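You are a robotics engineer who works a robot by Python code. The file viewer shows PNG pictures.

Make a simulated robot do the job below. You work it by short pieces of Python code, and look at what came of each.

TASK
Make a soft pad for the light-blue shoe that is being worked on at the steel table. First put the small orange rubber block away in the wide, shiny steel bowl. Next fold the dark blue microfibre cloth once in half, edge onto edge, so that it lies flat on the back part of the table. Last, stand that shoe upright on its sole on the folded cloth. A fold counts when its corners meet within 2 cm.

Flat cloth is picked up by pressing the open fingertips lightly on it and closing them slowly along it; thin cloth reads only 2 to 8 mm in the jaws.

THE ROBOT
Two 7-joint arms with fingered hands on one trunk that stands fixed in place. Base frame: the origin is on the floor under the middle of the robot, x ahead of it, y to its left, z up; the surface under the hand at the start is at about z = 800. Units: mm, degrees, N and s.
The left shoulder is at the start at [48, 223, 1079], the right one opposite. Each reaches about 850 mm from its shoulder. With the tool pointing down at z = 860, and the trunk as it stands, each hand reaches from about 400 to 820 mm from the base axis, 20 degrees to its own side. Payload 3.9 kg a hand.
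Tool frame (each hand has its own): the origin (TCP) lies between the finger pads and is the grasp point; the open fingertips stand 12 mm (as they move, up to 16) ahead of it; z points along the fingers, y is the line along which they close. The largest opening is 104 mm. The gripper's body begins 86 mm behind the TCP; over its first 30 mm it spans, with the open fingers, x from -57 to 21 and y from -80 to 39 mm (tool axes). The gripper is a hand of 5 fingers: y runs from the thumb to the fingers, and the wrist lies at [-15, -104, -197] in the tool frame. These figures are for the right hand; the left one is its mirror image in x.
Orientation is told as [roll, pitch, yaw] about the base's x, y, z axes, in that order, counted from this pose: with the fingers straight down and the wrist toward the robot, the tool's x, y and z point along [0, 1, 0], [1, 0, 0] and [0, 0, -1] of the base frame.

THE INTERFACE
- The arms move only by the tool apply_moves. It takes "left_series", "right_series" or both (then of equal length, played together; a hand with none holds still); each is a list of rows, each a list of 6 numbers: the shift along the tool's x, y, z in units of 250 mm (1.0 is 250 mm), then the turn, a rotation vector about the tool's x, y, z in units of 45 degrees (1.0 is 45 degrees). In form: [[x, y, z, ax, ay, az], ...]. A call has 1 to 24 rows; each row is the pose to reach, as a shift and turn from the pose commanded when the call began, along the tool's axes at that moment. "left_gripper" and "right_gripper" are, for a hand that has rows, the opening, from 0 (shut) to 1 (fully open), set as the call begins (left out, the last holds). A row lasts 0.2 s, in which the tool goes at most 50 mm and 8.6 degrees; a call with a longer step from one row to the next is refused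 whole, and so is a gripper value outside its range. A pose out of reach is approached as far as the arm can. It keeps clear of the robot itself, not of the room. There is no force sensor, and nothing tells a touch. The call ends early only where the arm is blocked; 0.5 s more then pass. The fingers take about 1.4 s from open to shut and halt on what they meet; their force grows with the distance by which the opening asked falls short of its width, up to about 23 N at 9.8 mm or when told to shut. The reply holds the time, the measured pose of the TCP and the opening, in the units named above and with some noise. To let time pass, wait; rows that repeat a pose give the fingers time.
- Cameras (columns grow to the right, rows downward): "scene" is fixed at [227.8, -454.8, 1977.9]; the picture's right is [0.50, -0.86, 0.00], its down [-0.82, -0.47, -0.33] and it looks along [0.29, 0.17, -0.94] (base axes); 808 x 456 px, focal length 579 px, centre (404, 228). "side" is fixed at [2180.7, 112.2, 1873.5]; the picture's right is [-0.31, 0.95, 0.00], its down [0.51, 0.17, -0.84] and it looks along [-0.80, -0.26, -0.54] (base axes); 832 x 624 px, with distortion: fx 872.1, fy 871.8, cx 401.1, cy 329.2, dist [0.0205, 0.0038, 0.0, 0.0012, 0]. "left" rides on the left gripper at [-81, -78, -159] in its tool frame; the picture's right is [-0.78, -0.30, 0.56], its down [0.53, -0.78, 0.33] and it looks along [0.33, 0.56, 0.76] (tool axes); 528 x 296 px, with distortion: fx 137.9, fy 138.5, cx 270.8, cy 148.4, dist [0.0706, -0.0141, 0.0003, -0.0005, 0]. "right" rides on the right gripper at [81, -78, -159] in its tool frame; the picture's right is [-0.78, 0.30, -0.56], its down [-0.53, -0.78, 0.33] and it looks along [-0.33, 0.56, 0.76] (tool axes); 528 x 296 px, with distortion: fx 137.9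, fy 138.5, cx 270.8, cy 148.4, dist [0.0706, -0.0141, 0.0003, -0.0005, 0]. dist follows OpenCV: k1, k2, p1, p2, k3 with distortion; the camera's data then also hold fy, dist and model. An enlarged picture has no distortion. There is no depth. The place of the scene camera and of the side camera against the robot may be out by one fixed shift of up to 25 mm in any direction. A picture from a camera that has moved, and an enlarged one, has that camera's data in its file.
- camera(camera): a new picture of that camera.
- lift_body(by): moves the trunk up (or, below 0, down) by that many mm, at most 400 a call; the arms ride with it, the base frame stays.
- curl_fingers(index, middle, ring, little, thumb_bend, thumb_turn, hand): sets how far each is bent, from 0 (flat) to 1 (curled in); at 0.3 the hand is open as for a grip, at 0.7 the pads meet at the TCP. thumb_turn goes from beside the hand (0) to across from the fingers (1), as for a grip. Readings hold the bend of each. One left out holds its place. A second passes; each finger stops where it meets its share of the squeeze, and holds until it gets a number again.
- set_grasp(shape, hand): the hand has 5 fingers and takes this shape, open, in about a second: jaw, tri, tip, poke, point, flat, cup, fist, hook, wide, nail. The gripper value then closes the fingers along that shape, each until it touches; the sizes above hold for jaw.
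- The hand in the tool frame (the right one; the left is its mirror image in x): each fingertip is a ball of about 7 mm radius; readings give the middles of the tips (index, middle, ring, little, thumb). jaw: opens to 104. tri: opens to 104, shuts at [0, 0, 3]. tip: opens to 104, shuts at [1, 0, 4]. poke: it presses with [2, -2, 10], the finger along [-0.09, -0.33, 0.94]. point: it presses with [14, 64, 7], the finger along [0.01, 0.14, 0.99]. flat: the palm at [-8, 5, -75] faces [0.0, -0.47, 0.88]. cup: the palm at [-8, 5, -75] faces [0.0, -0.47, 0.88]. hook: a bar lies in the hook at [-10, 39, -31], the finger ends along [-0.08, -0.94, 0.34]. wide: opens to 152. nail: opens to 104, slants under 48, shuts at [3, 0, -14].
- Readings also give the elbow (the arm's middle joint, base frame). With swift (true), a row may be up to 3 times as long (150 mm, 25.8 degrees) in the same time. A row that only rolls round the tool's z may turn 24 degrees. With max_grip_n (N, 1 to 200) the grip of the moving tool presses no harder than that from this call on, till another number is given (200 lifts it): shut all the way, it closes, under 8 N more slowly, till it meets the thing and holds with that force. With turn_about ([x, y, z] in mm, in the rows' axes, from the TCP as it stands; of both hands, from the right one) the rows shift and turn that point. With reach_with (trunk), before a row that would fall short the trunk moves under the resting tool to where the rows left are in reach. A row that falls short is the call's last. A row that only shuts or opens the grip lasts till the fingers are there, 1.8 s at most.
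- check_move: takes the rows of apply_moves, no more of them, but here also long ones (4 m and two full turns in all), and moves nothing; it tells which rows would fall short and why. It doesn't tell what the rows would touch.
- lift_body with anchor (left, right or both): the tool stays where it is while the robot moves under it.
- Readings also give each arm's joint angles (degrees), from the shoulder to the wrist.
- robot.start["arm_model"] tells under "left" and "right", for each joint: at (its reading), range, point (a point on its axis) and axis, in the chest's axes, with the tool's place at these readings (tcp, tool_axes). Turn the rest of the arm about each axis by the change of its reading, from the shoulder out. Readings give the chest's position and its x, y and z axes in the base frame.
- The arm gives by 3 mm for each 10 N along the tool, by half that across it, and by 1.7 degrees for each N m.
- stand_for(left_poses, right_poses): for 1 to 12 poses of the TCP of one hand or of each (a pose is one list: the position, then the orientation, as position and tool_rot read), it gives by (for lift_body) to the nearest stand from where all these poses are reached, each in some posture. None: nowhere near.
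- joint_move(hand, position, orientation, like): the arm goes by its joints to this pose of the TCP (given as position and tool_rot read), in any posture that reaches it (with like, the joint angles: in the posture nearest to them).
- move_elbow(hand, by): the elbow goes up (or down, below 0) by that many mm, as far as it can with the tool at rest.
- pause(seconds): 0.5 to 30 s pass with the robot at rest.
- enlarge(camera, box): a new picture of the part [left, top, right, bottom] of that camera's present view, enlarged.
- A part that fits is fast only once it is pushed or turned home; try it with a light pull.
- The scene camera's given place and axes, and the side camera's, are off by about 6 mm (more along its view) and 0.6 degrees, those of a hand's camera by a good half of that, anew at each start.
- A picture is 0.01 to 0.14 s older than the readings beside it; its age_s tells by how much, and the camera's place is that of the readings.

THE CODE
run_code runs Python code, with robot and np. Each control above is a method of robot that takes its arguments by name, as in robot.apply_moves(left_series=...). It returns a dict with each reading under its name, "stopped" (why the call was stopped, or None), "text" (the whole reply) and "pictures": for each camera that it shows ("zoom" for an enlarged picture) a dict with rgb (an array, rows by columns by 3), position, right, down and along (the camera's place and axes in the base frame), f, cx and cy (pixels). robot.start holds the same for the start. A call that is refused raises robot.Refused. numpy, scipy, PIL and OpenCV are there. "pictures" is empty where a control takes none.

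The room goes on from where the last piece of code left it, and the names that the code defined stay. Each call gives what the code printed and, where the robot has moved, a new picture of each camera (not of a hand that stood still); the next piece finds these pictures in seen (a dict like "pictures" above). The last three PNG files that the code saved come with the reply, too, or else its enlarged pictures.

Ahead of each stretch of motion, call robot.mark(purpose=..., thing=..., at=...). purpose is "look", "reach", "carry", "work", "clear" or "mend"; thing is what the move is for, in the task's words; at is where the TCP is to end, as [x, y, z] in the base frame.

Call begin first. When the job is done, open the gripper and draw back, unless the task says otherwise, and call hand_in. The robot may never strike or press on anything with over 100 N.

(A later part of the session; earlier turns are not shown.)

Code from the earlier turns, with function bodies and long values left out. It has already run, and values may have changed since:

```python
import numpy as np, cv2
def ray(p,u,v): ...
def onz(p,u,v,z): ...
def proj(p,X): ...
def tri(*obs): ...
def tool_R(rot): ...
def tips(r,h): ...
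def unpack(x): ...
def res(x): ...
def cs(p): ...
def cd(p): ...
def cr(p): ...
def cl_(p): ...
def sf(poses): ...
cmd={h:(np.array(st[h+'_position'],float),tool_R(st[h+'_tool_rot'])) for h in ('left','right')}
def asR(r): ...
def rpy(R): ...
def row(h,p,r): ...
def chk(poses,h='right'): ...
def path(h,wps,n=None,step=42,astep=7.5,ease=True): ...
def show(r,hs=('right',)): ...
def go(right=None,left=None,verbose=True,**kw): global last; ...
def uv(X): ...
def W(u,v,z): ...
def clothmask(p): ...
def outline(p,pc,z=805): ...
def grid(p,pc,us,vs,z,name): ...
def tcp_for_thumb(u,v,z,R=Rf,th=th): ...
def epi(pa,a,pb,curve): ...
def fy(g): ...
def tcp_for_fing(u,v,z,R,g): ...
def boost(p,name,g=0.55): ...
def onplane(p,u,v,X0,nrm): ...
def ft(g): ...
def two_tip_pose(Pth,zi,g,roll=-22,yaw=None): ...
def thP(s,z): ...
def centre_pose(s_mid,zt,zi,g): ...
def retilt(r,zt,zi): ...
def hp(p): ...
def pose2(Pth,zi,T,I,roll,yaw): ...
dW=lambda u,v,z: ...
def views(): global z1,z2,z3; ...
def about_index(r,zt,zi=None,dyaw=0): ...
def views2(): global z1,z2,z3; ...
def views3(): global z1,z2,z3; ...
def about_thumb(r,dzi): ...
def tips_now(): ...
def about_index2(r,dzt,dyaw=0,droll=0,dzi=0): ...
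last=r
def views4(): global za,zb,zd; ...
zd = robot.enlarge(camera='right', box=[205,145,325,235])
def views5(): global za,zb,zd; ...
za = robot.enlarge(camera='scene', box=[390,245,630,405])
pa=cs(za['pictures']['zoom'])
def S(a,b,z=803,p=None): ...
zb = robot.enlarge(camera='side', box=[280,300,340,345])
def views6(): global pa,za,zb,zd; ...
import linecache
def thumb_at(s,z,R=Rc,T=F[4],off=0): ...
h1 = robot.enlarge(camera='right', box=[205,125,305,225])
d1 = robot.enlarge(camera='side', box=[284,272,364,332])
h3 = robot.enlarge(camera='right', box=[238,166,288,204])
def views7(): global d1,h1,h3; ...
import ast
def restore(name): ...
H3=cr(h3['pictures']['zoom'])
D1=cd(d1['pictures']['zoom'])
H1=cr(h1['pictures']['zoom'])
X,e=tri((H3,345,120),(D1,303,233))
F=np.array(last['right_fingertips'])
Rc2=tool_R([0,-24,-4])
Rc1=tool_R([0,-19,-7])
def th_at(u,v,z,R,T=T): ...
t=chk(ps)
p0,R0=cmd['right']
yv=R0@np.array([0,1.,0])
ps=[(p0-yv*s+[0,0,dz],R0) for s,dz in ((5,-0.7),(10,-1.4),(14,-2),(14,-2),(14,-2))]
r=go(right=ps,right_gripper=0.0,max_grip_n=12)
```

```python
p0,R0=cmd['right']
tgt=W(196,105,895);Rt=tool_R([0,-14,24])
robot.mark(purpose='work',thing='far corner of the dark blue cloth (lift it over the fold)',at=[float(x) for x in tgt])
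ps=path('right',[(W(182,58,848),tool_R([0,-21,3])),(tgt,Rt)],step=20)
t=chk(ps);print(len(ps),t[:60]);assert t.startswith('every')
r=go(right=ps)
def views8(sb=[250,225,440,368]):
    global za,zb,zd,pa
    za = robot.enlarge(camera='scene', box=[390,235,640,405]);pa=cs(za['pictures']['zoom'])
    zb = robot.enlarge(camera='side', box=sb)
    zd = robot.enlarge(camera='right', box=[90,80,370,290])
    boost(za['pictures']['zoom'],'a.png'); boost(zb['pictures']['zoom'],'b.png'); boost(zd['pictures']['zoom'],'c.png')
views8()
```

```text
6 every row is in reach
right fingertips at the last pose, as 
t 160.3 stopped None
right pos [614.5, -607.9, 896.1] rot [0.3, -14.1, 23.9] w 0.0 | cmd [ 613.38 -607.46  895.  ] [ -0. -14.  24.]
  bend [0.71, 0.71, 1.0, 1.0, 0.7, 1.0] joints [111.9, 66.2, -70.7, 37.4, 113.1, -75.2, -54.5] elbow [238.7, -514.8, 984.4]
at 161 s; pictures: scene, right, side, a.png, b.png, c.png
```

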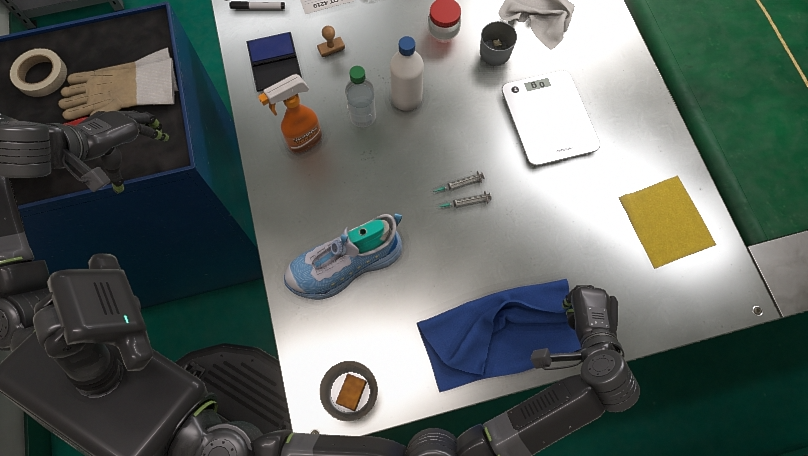

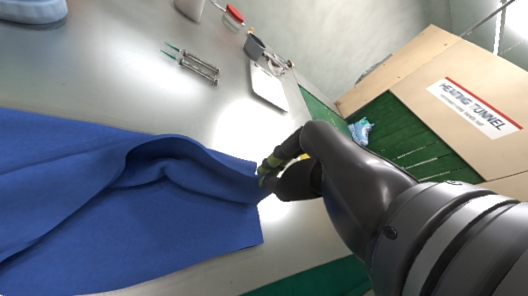

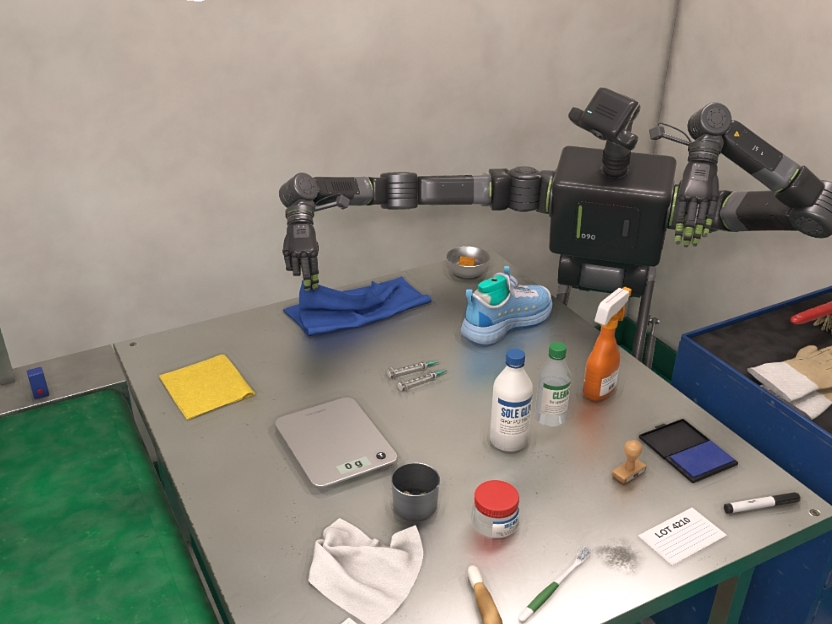

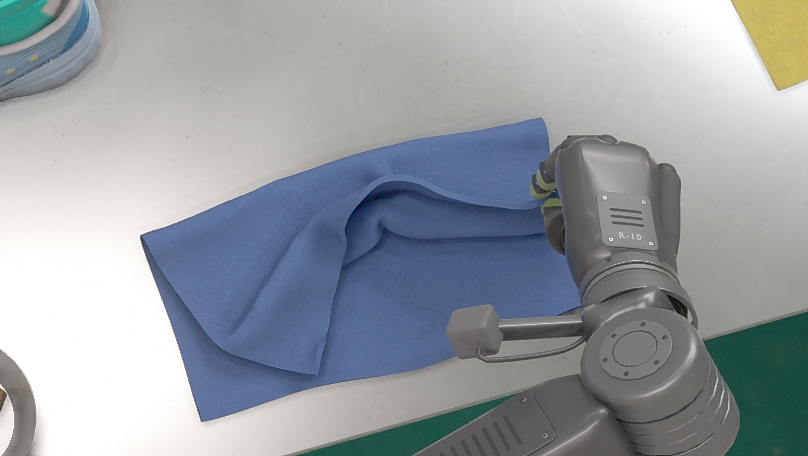

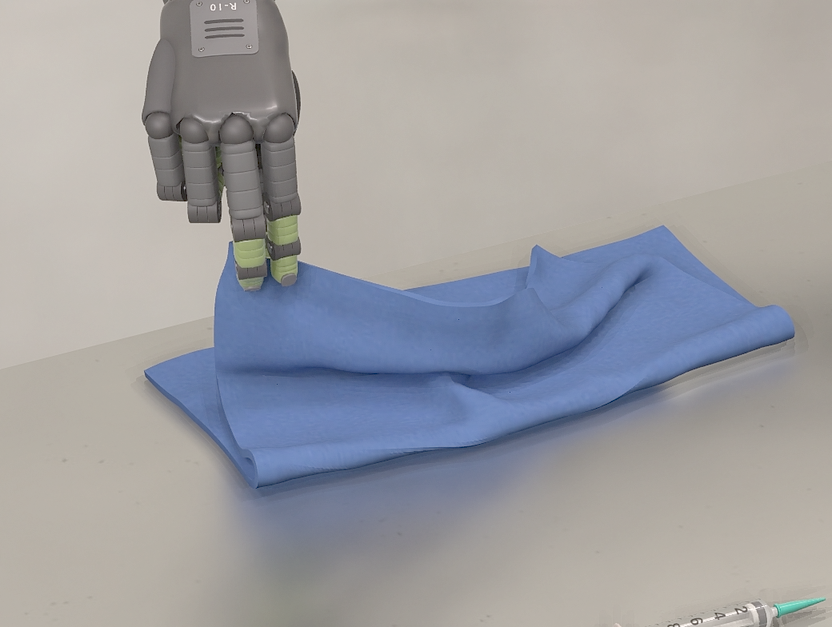

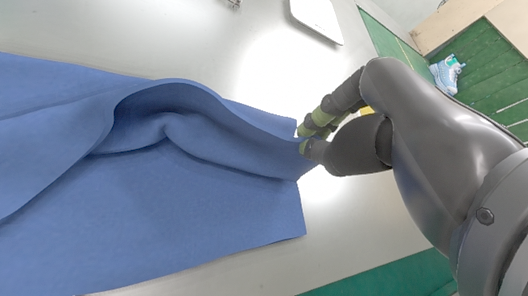

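```python
Ra=tool_R([-8,-6,32]);Rb=tool_R([-10,-2,36])
ps=path('right',[(W(212,165,952),Ra),(W(218,212,946),Rb)],step=20)
t=chk(ps);print(len(ps),t[:300])
if t.startswith('every'):
    r=go(right=ps)
    views8([250,205,440,348])
```

```text
9 right hand would fall short: row 4, 5, 6, 7, 8, 9 (row 4: the arm is stretched; short by 5.0 mm and 1.0 degrees; no clear posture reaches the last pose from here; it does with the tool turned by [-5.0, -29.0, 3.0] degrees about the base axes; with reach_with the robot looks for a place from which th
at 165 s; pictures: scene, side
```

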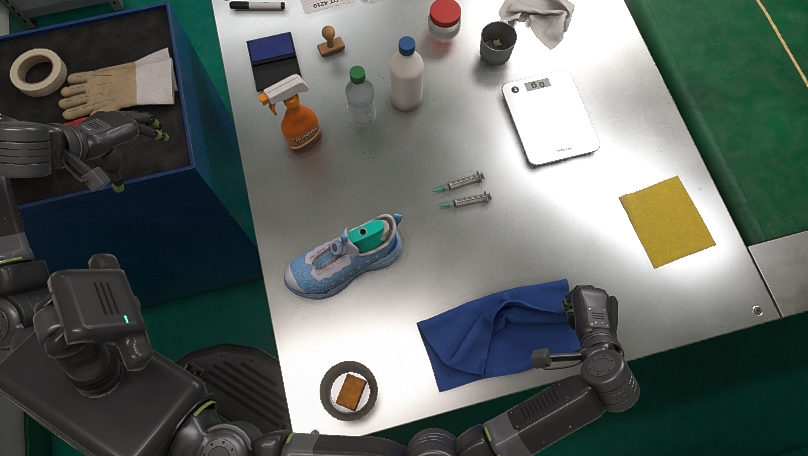

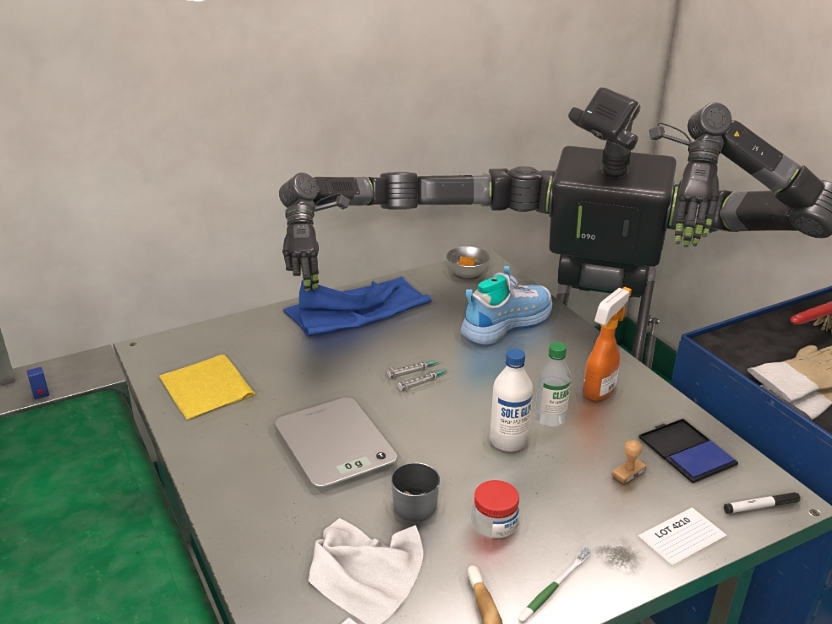

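```python
for rot in ([-22,-14,26],[-26,-16,26],[-30,-18,24]):
    Ra=tool_R([rot[0]+3,rot[1],rot[2]]);Rb=tool_R(rot)
    ps=path('right',[(W(210,165,952),Ra),(W(216,212,946),Rb)],step=20)
    t=chk(ps);print(rot,len(ps),t[:100])
    if t.startswith('every'): break
assert t.startswith('every')
r=go(right=ps)
views8([250,205,440,348])
```

```text
[-22, -14, 26] 9 every row is in reach
right fingertips at the last pose, as now bent (base frame): [[703.0, -540.0, 
t 171.6 stopped None
right pos [703.9, -548.5, 944.9] rot [-21.7, -14.0, 25.9] w 0.0 | cmd [ 703.65 -546.64  946.  ] [-22. -14.  26.]
  bend [0.71, 0.7, 1.0, 1.0, 0.7, 1.0] joints [117.1, 61.0, -77.5, 54.5, 93.2, -56.5, -39.8] elbow [264.7, -497.1, 1001.8]
at 172 s; pictures: scene, right, side, a.png, b.png, c.png
```

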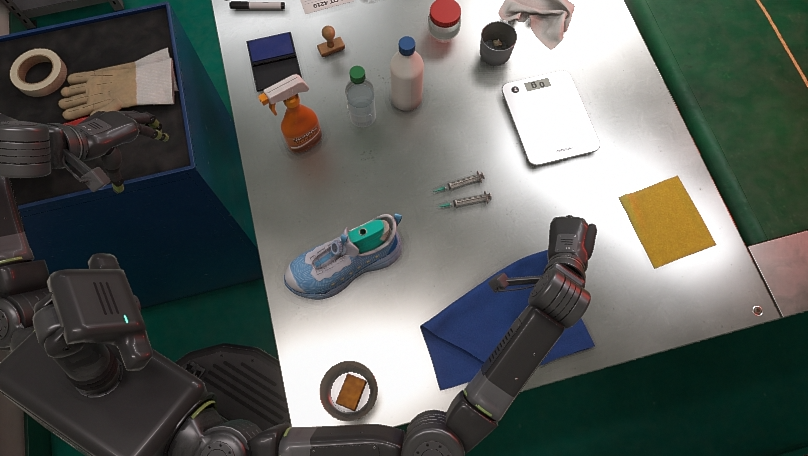

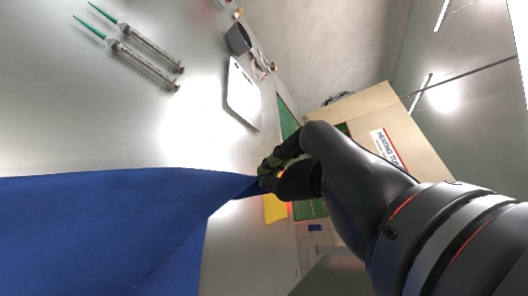

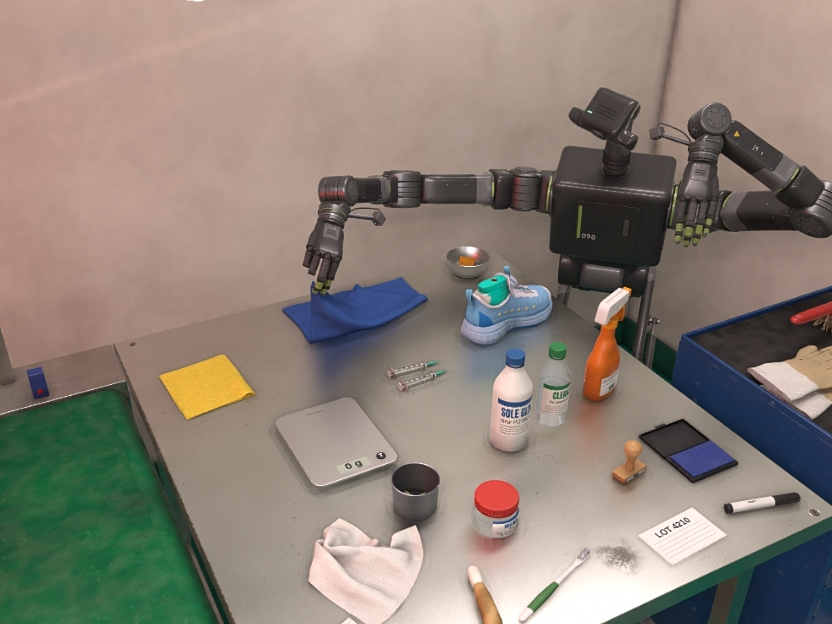

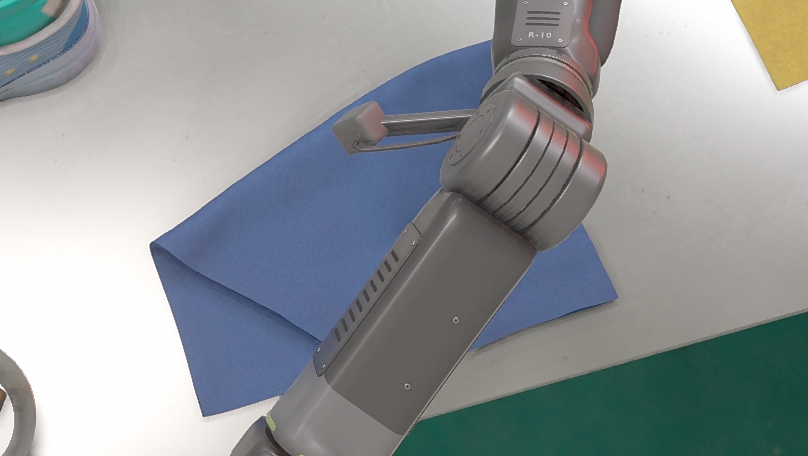

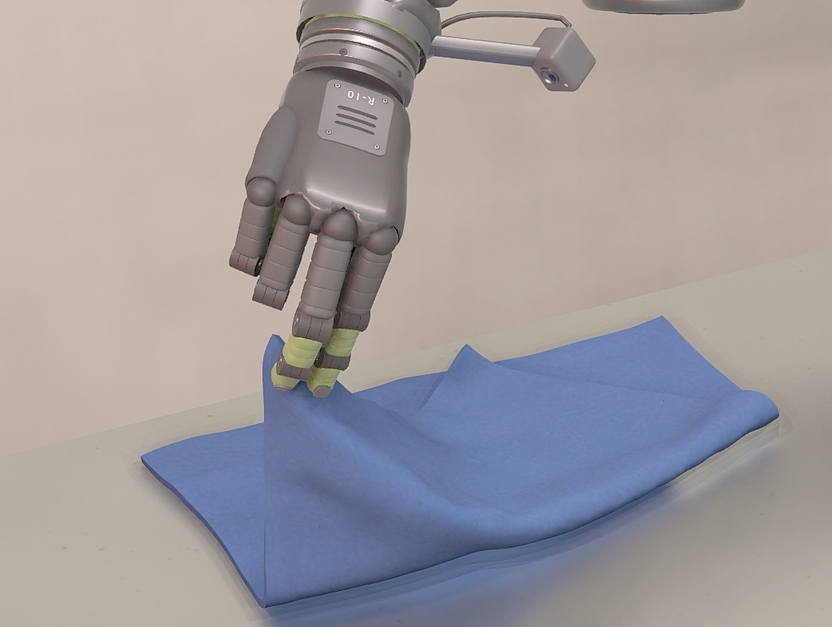

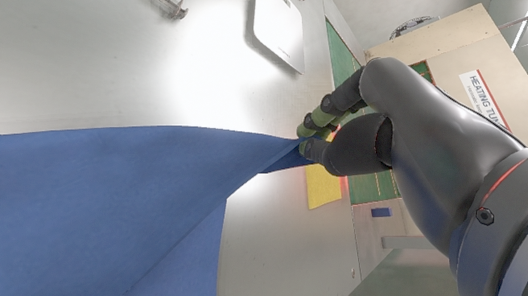

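```python
PB=cd(zb['pictures']['zoom'])
def Dd(a,b,z=803,p=None): return np.ravel(uv(onz(p or PB,a,b,z)))
print('lower far',Dd(141,456,804).round(1),S(618,297,803).round(1),'lower near',Dd(663,317,804).round(1),S(203,416,802).round(1))
for a in [(265,606),(340,592),(420,568),(500,548),(570,528),(640,495),(700,460),(778,418)]: print(a,Dd(*a,803).round(1))
print('fold near',S(150,243,807).round(1))
for z in (815,825,835): print('near corner',Dd(467,345,z).round(1))
print('side edge',S(165,250,815).round(1),S(240,296,808).round(1),S(320,342,808).round(1))
```

```text
lower far [245.2  25.5 804. ] [247.7  27.7 803. ] lower near [-78.2  17.2 804. ] [-75.9  22.5 802. ]
(265, 606) [240.7 193.6 803. ]
(340, 592) [201.5 199.1 803. ]
(420, 568) [155.5 197.1 803. ]
(500, 548) [110.4 198.7 803. ]
(570, 528) [ 69.2 197.8 803. ]
(640, 495) [ 21.4 185.1 803. ]
(700, 460) [-24.  167.6 803. ]
(778, 418) [-83.1 147.6 803. ]
fold near [-80.9 153.6 807. ]
near corner [ 44.1  13.1 815. ]
near corner [ 51.2  29.4 825. ]
near corner [ 58.4  45.7 835. ]
side edge [-72.  144.3 815. ] [-26.3  98.4 808. ] [ 21.5  51.4 808. ]
at 172 s; pictures: none, as the robot has not moved
```

```python
tgt=W(172,110,830);Rt=tool_R([0,-4,10])
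robot.mark(purpose='work',thing='far corner of the dark blue cloth (set it down short)',at=[float(x) for x in tgt])
ps=path('right',[(W(198,166,892),tool_R([-11,-10,18])),(tgt,Rt)],step=22)
t=chk(ps);print(len(ps),t[:60]);assert t.startswith('every')
r=go(right=ps)
views8([265,245,445,380])
```

```text
8 every row is in reach
right fingertips at the last pose, as 
t 175.0 stopped None
right pos [600.6, -585.7, 830.6] rot [0.3, -4.0, 10.1] w 0.0 | cmd [ 600.1  -586.85  830.  ] [ 0. -4. 10.]
  bend [0.71, 0.7, 1.0, 1.0, 0.7, 1.0] joints [105.8, 74.3, -77.2, 61.6, 101.2, -62.7, -25.8] elbow [201.3, -533.2, 967.7]
at 176 s; pictures: scene, right, side, a.png, b.png, c.png
```

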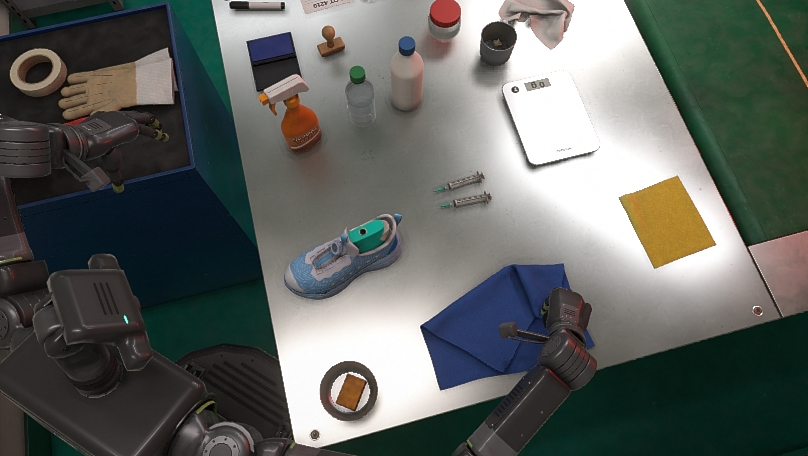

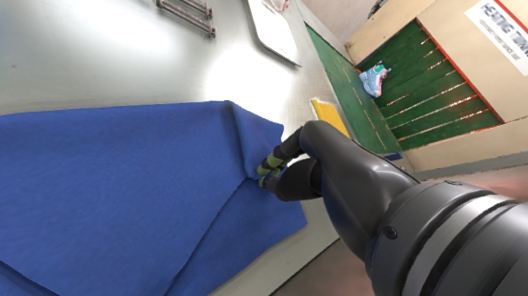

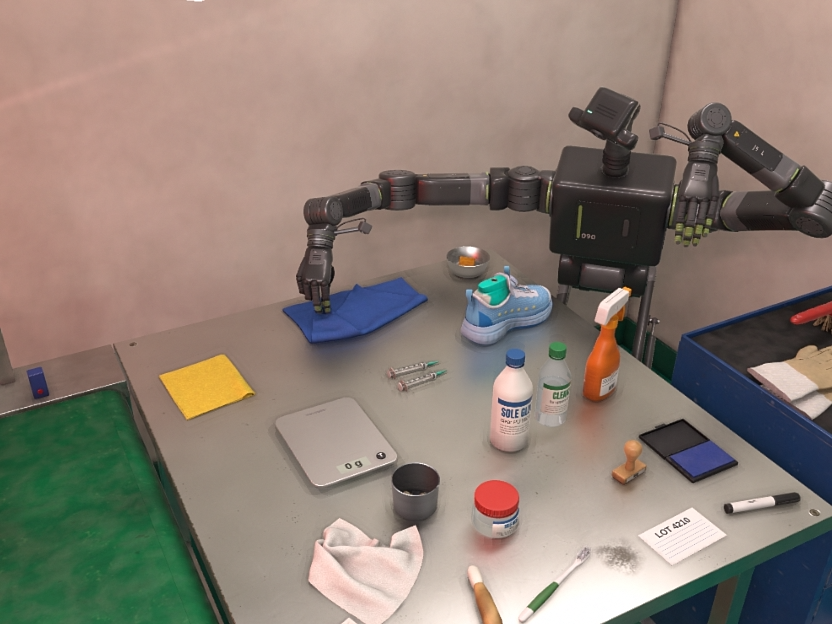

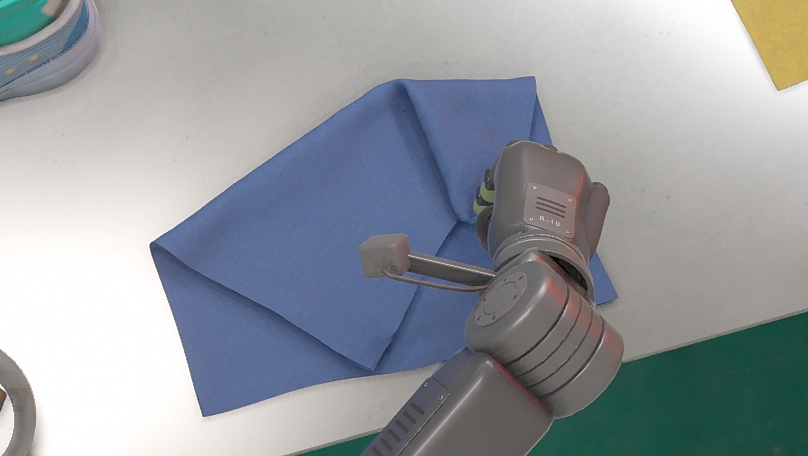

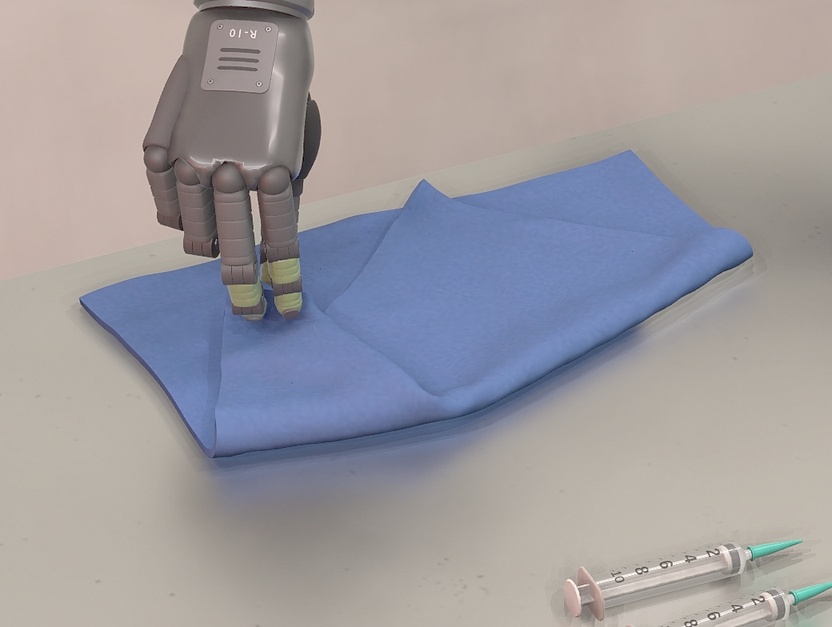

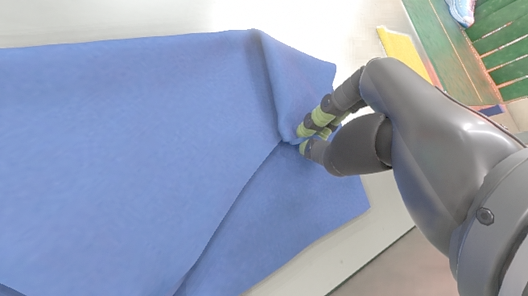

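```python
p0,R0=cmd['right'];yv=R0@np.array([0,1.,0]);yv[2]=0
r=go(right=[(p0+[0,0,-5],R0)],verbose=False)
p0=cmd['right'][0]
robot.mark(purpose='clear',thing='far corner of the dark blue cloth',at=[float(x) for x in W(140,85,880)])
r=go(right=[(p0-yv*1,R0),(p0-yv*2,R0),(p0-yv*3+[0,0,2],R0)],right_gripper=0.42,verbose=False)
Rn=tool_R([0,-15,46])
robot.mark(purpose='reach',thing='near corner of the dark blue cloth',at=[float(x) for x in W(48,32,825)])
ps=path('right',[(p0-yv*7+[0,0,26],R0),(W(125,75,880),tool_R([0,-9,24])),(W(55,25,862),Rn)],step=30)
t=chk(ps);print(len(ps),t[:60]);assert t.startswith('every')
r=go(right=ps)
views8([265,245,445,380])
```

```text
8 every row is in reach
right fingertips at the last pose, as 
t 183.8 stopped None
right pos [457.7, -562.3, 862.5] rot [0.0, -14.9, 45.9] w 43.1 | cmd [ 457.44 -563.12  862.  ] [ -0. -15.  46.]
  bend [0.53, 0.53, 0.95, 0.96, 0.54, 1.0] joints [100.4, 93.3, -71.3, 71.5, 134.3, -80.4, -67.1] elbow [94.0, -550.1, 966.6]
at 184 s; pictures: scene, right, side, a.png, b.png, c.png
```

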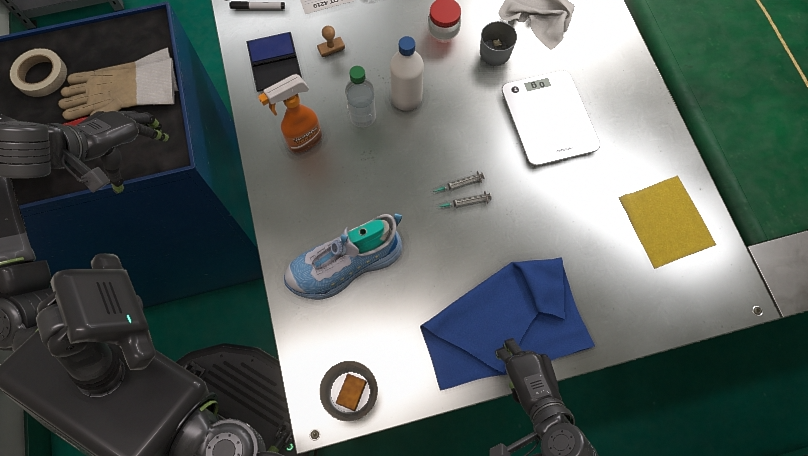

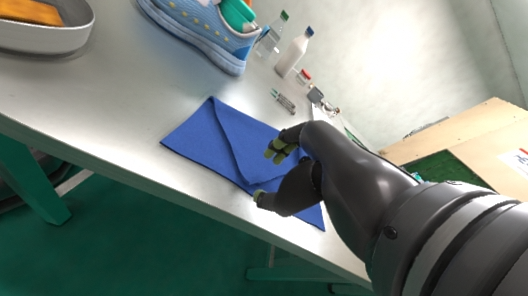

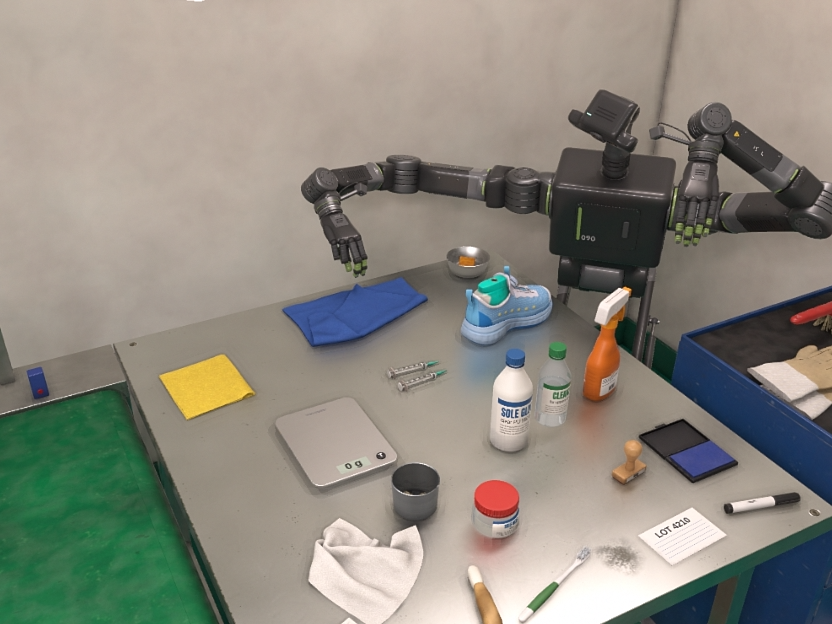

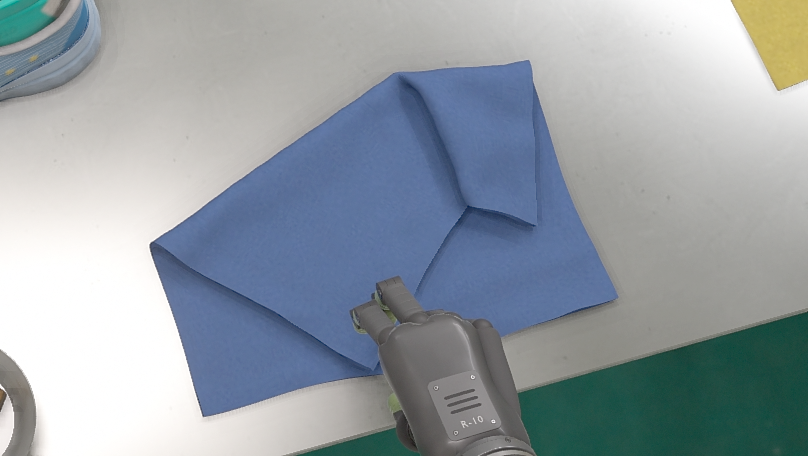

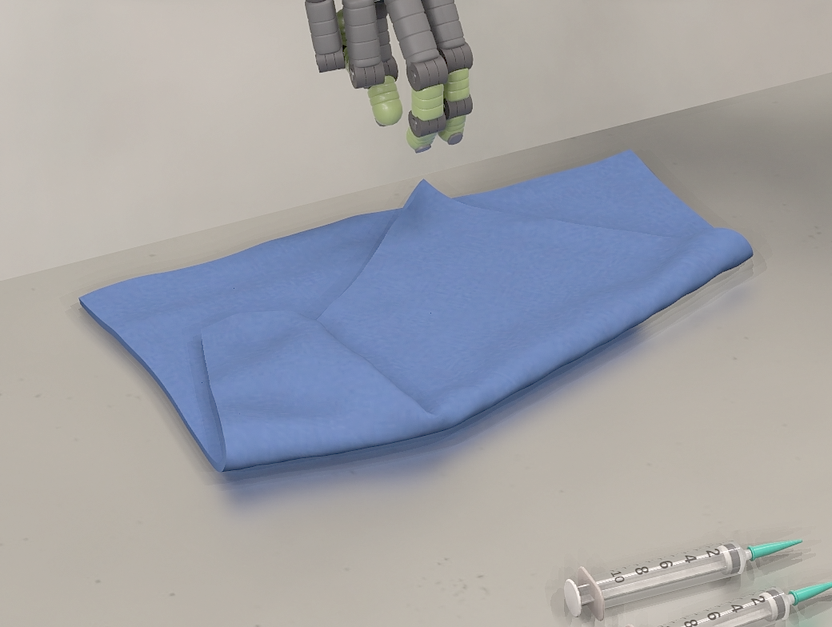

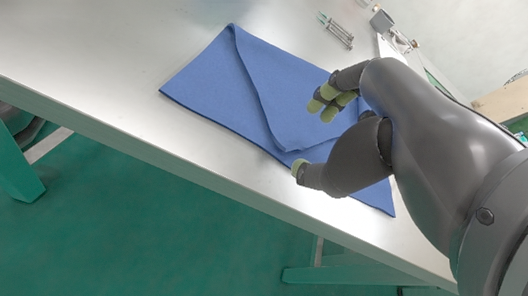

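```python
PB=cd(zb['pictures']['zoom'])
h3 = robot.enlarge(camera='right', box=[222,160,282,205]);boost(h3['pictures']['zoom'],'a.png',0.45);H3=cr(h3['pictures']['zoom'])
s1 = robot.enlarge(camera='scene', box=[480,350,530,385]);boost(s1['pictures']['zoom'],'b.png',0.45);P1=cs(s1['pictures']['zoom'])
d1 = robot.enlarge(camera='side', box=[340,276,376,303]);boost(d1['pictures']['zoom'],'c.png',0.5);D1=cd(d1['pictures']['zoom'])
X,e=tri((pa,374,369),(PB,423,180));print('near tip',np.round(uv(X),1),np.round(e,1))
X,e=tri((pa,537,225),(PB,203,332));print('far tip',np.round(uv(X),1),np.round(e,1))
print('far end',S(528,61,807).round(1),'vertex',S(398,73,807).round(1),'lower far',S(618,297,803).round(1))
```

```text
near tip [[ 50.2  22.7 821.8]] [1.4 1.4]
far tip [[204.8  93.6 809. ]] [0.9 0.9]
far end [243.7 217.7 807. ] vertex [141.8 233.9 807. ] lower far [247.7  27.7 803. ]
at 184 s; pictures: a.png, b.png, c.png
```

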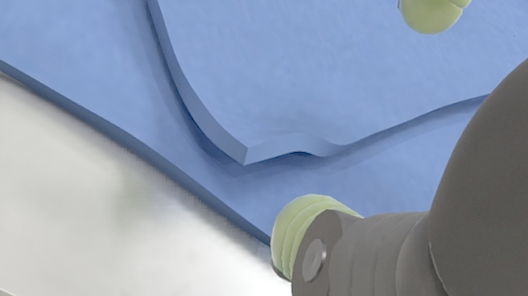

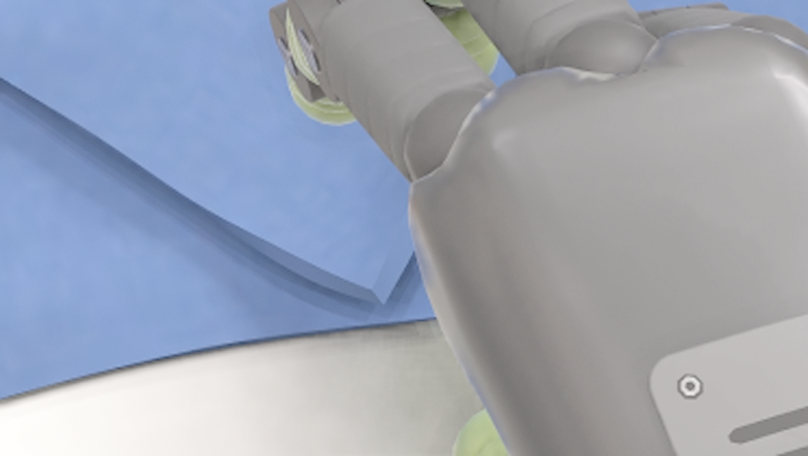

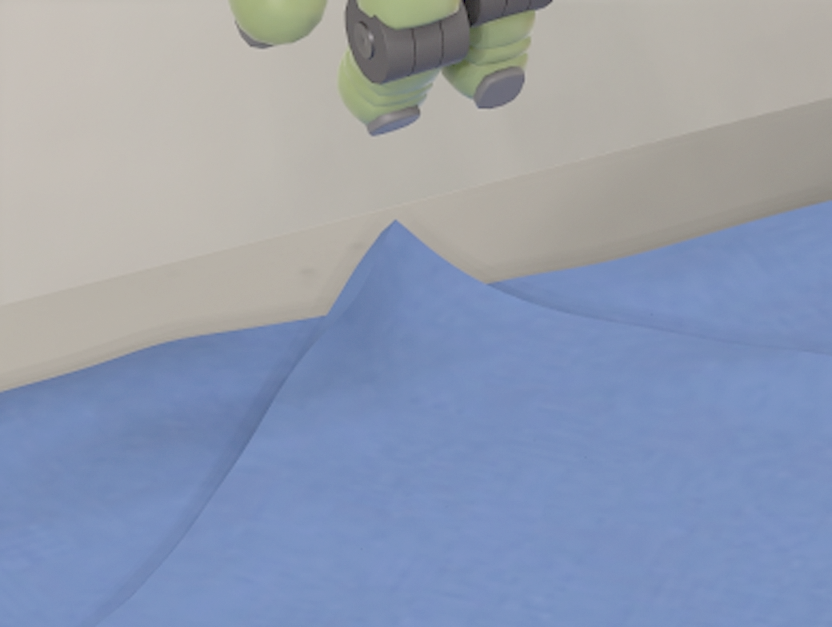

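```python
X,e=tri((P1,376,292),(D1,395,220));print(np.round(uv(X),1),np.round(e,1));X,e=tri((H3,247,150),(D1,395,220));print(np.round(uv(X),1),np.round(e,1))
F=np.array(last['right_fingertips']);T=F[4]
def th_at(u,v,z,R,T=None): return W(u,v,z)-R@(F[4] if T is None else T)
ps=path('right',[(th_at(51.5,6,824,Rn),Rn),(th_at(51.5,13,815,Rn),Rn),(th_at(51.5,32,814.2,Rn),Rn)],step=12)
t=chk(ps);print(len(ps),t[:60]);assert t.startswith('every')
r=go(right=ps)
print(np.round(uv(tips(r,'right')),1))
h3 = robot.enlarge(camera='right', box=[222,150,302,210]);boost(h3['pictures']['zoom'],'a.png',0.45)
d1 = robot.enlarge(camera='side', box=[330,266,390,311]);boost(d1['pictures']['zoom'],'c.png',0.5)
```

```text
[[ 49.2  23.1 822.3]] [0.5 0.5]
[[ 49.4  22.5 822. ]] [0.9 0.9]
6 every row is in reach
right fingertips at the last pose, as 
t 185.3 stopped None
right pos [480.9, -534.7, 825.1] rot [0.3, -14.9, 45.9] w 43.1 | cmd [ 479.52 -535.19  825.11] [ -0. -15.  46.]
  bend [0.53, 0.53, 0.95, 0.96, 0.54, 1.0] joints [96.5, 92.4, -74.6, 76.4, 136.4, -71.6, -67.9] elbow [98.0, -550.7, 967.3]
[[ 42.4  90.1 828.2]
 [ 59.1  91.  828.7]
 [ 77.2  41.  877.3]
 [ 89.3  38.9 882.7]
 [ 52.1  33.3 814.2]]
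at 185 s; pictures: scene, right, side, a.png, c.png
```

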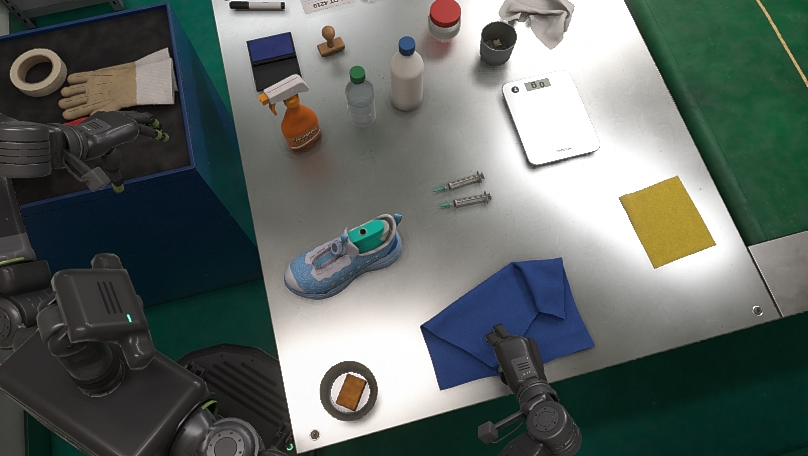

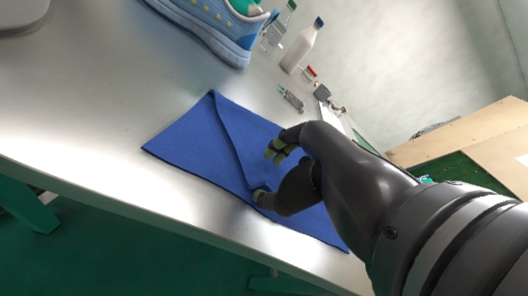

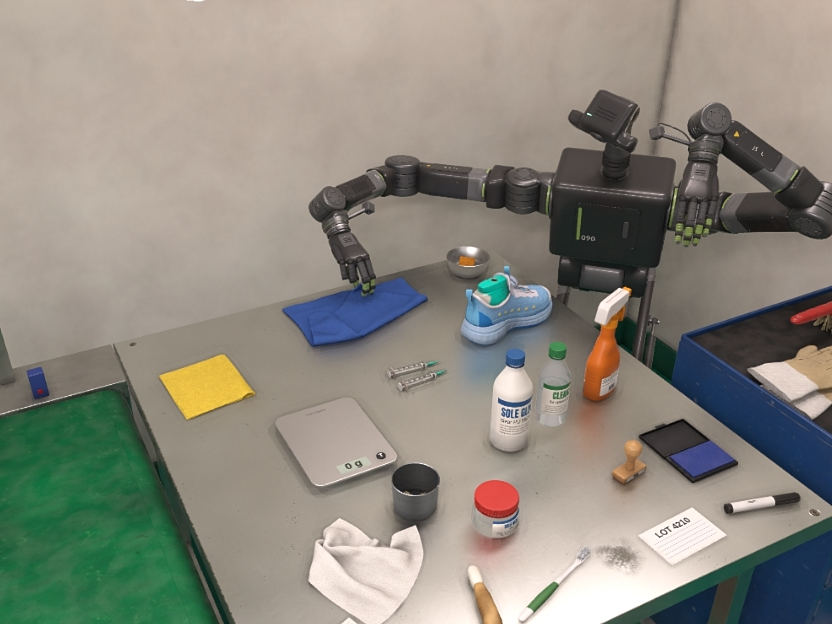

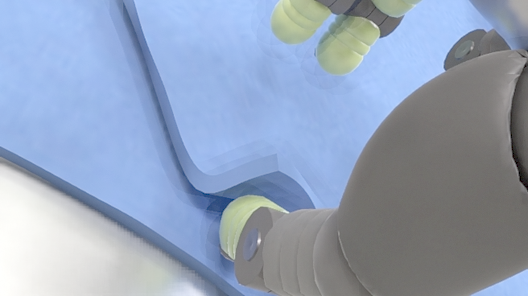

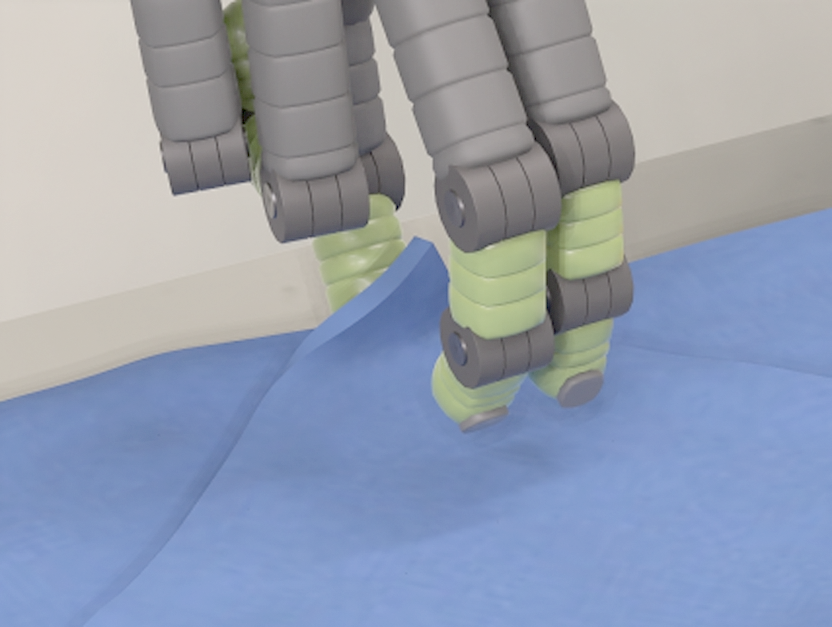

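```python
p0,R0=cmd['right'];yv=R0@np.array([0,1.,0])
ps=[(p0-yv*s+[0,0,dz],R0) for s,dz in ((6,0),(12,0),(17,0),(17,0),(17,0))]
robot.mark(purpose='work',thing='near corner of the dark blue cloth (lift it over the fold)',at=[float(x) for x in W(-52,206,948)])
r=go(right=ps,right_gripper=0.0,max_grip_n=12)
print(r['right_fingertips']);print(np.round(uv(tips(r,'right')),1))
ps=path('right',[(W(42,62,850),tool_R([-4,-13,45])),(W(15,100,895),tool_R([-10,-10,43]))],step=20)
t=chk(ps);print(len(ps),t[:60]);assert t.startswith('every')
r=go(right=ps)
views8([265,225,445,360])
```

```text
t 186.8 stopped None
right pos [468.6, -545.6, 820.6] rot [0.3, -14.9, 45.9] w 0.8 | cmd [ 468.11 -547.    820.71] [ -0. -15.  46.]
  bend [0.68, 0.7, 0.95, 0.96, 0.68, 1.0] joints [95.7, 93.8, -75.2, 75.4, 138.0, -72.4, -70.6] elbow [91.8, -552.5, 968.4]
[[8.9, 7.1, 4.6], [-8.9, 6.5, 3.7], [-25.2, -7.1, -56.0], [-37.2, -8.0, -61.9], [0.6, -10.7, 2.7]]
[[ 41.2  53.1 818. ]
 [ 59.1  52.7 818.7]
 [ 76.3  24.6 872.8]
 [ 88.4  22.5 878.2]
 [ 50.   35.6 815.2]]
6 every row is in reach
right fingertips at the last pose, as 
t 188.9 stopped None
right pos [482.7, -481.9, 896.4] rot [-9.6, -10.2, 42.8] w 0.0 | cmd [ 482.82 -482.    895.  ] [-10. -10.  43.]
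  bend [0.7, 0.71, 1.0, 1.0, 0.7, 1.0] joints [99.6, 95.4, -63.0, 96.8, 117.1, -67.3, -44.0] elbow [80.6, -550.7, 973.4]
at 189 s; pictures: scene, right, side, a.png, b.png, c.png
```

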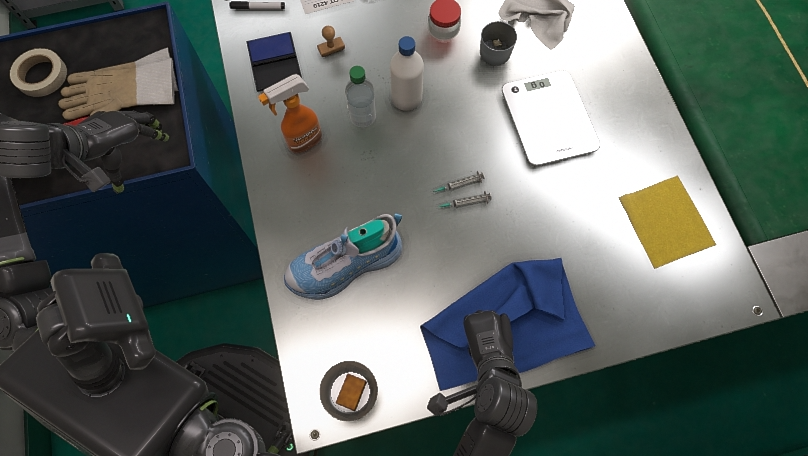

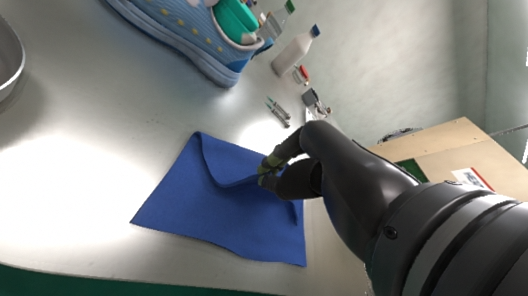

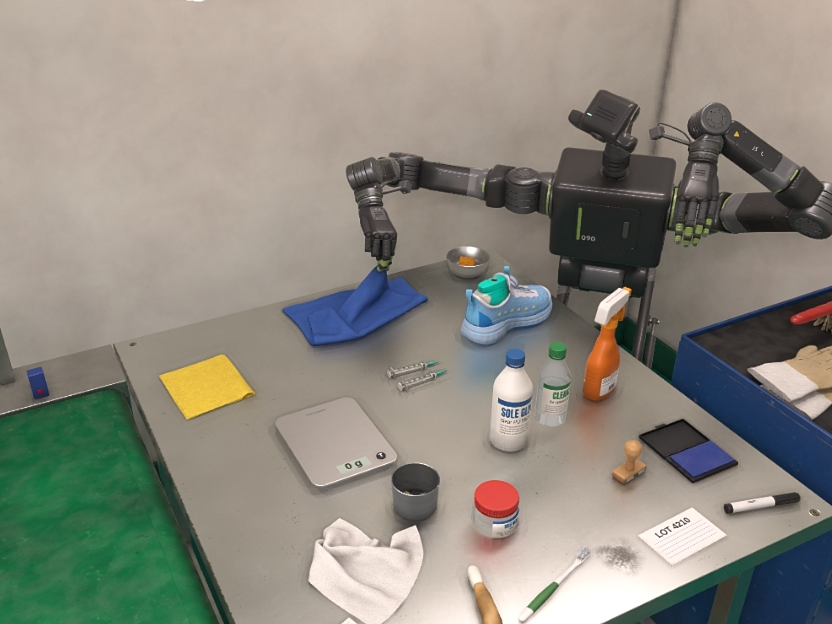

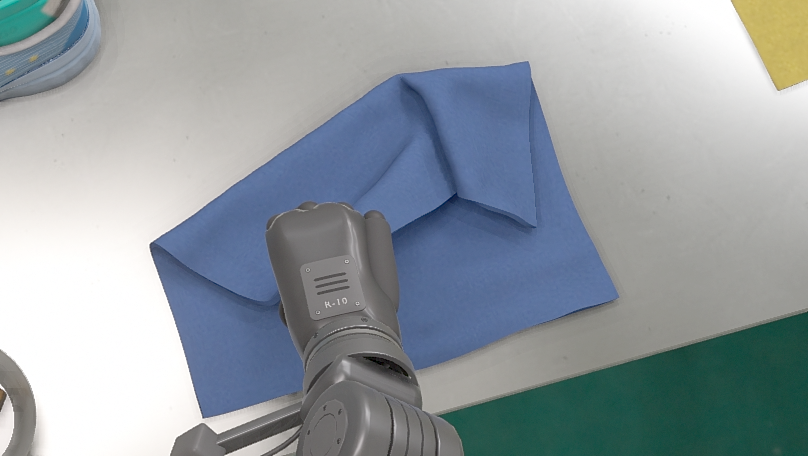

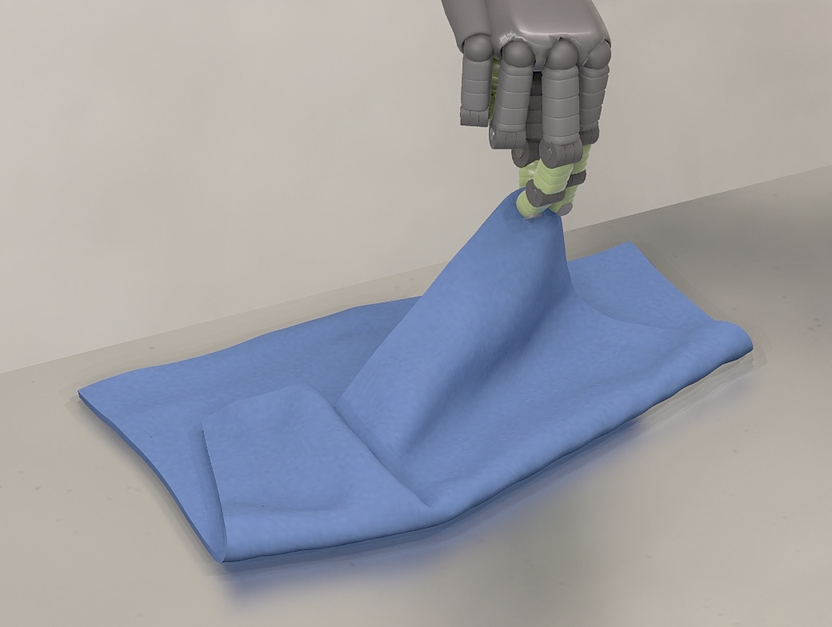

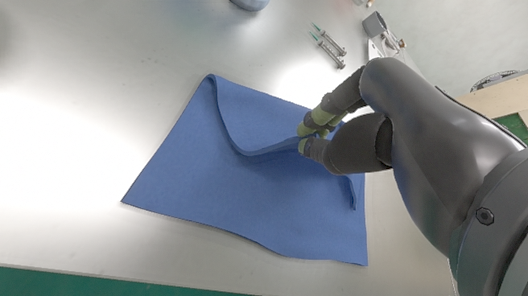

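```python
ps=path('right',[(W(-25,160,955),tool_R([-15,-8,41])),(W(-44,206,948),tool_R([-18,-6,40]))],step=20)
t=chk(ps);print(len(ps),t[:160]);assert t.startswith('every')
r=go(right=ps)
views8([265,205,465,355])
```

```text
9 every row is in reach
right fingertips at the last pose, as now bent (base frame): [[515.0, -359.0, 942.0], [525.0, -371.0, 946.0], [511.0, -377.0, 1017.0], [51
t 191.2 stopped None
right pos [517.5, -365.6, 949.6] rot [-17.7, -6.1, 39.7] w 0.0 | cmd [ 516.96 -365.58  948.  ] [-18.  -6.  40.]
  bend [0.7, 0.7, 1.0, 1.0, 0.7, 1.0] joints [106.2, 79.7, -56.7, 111.3, 91.7, -75.1, -11.4] elbow [165.9, -541.4, 975.5]
at 191 s; pictures: scene, right, side, a.png, b.png, c.png
```

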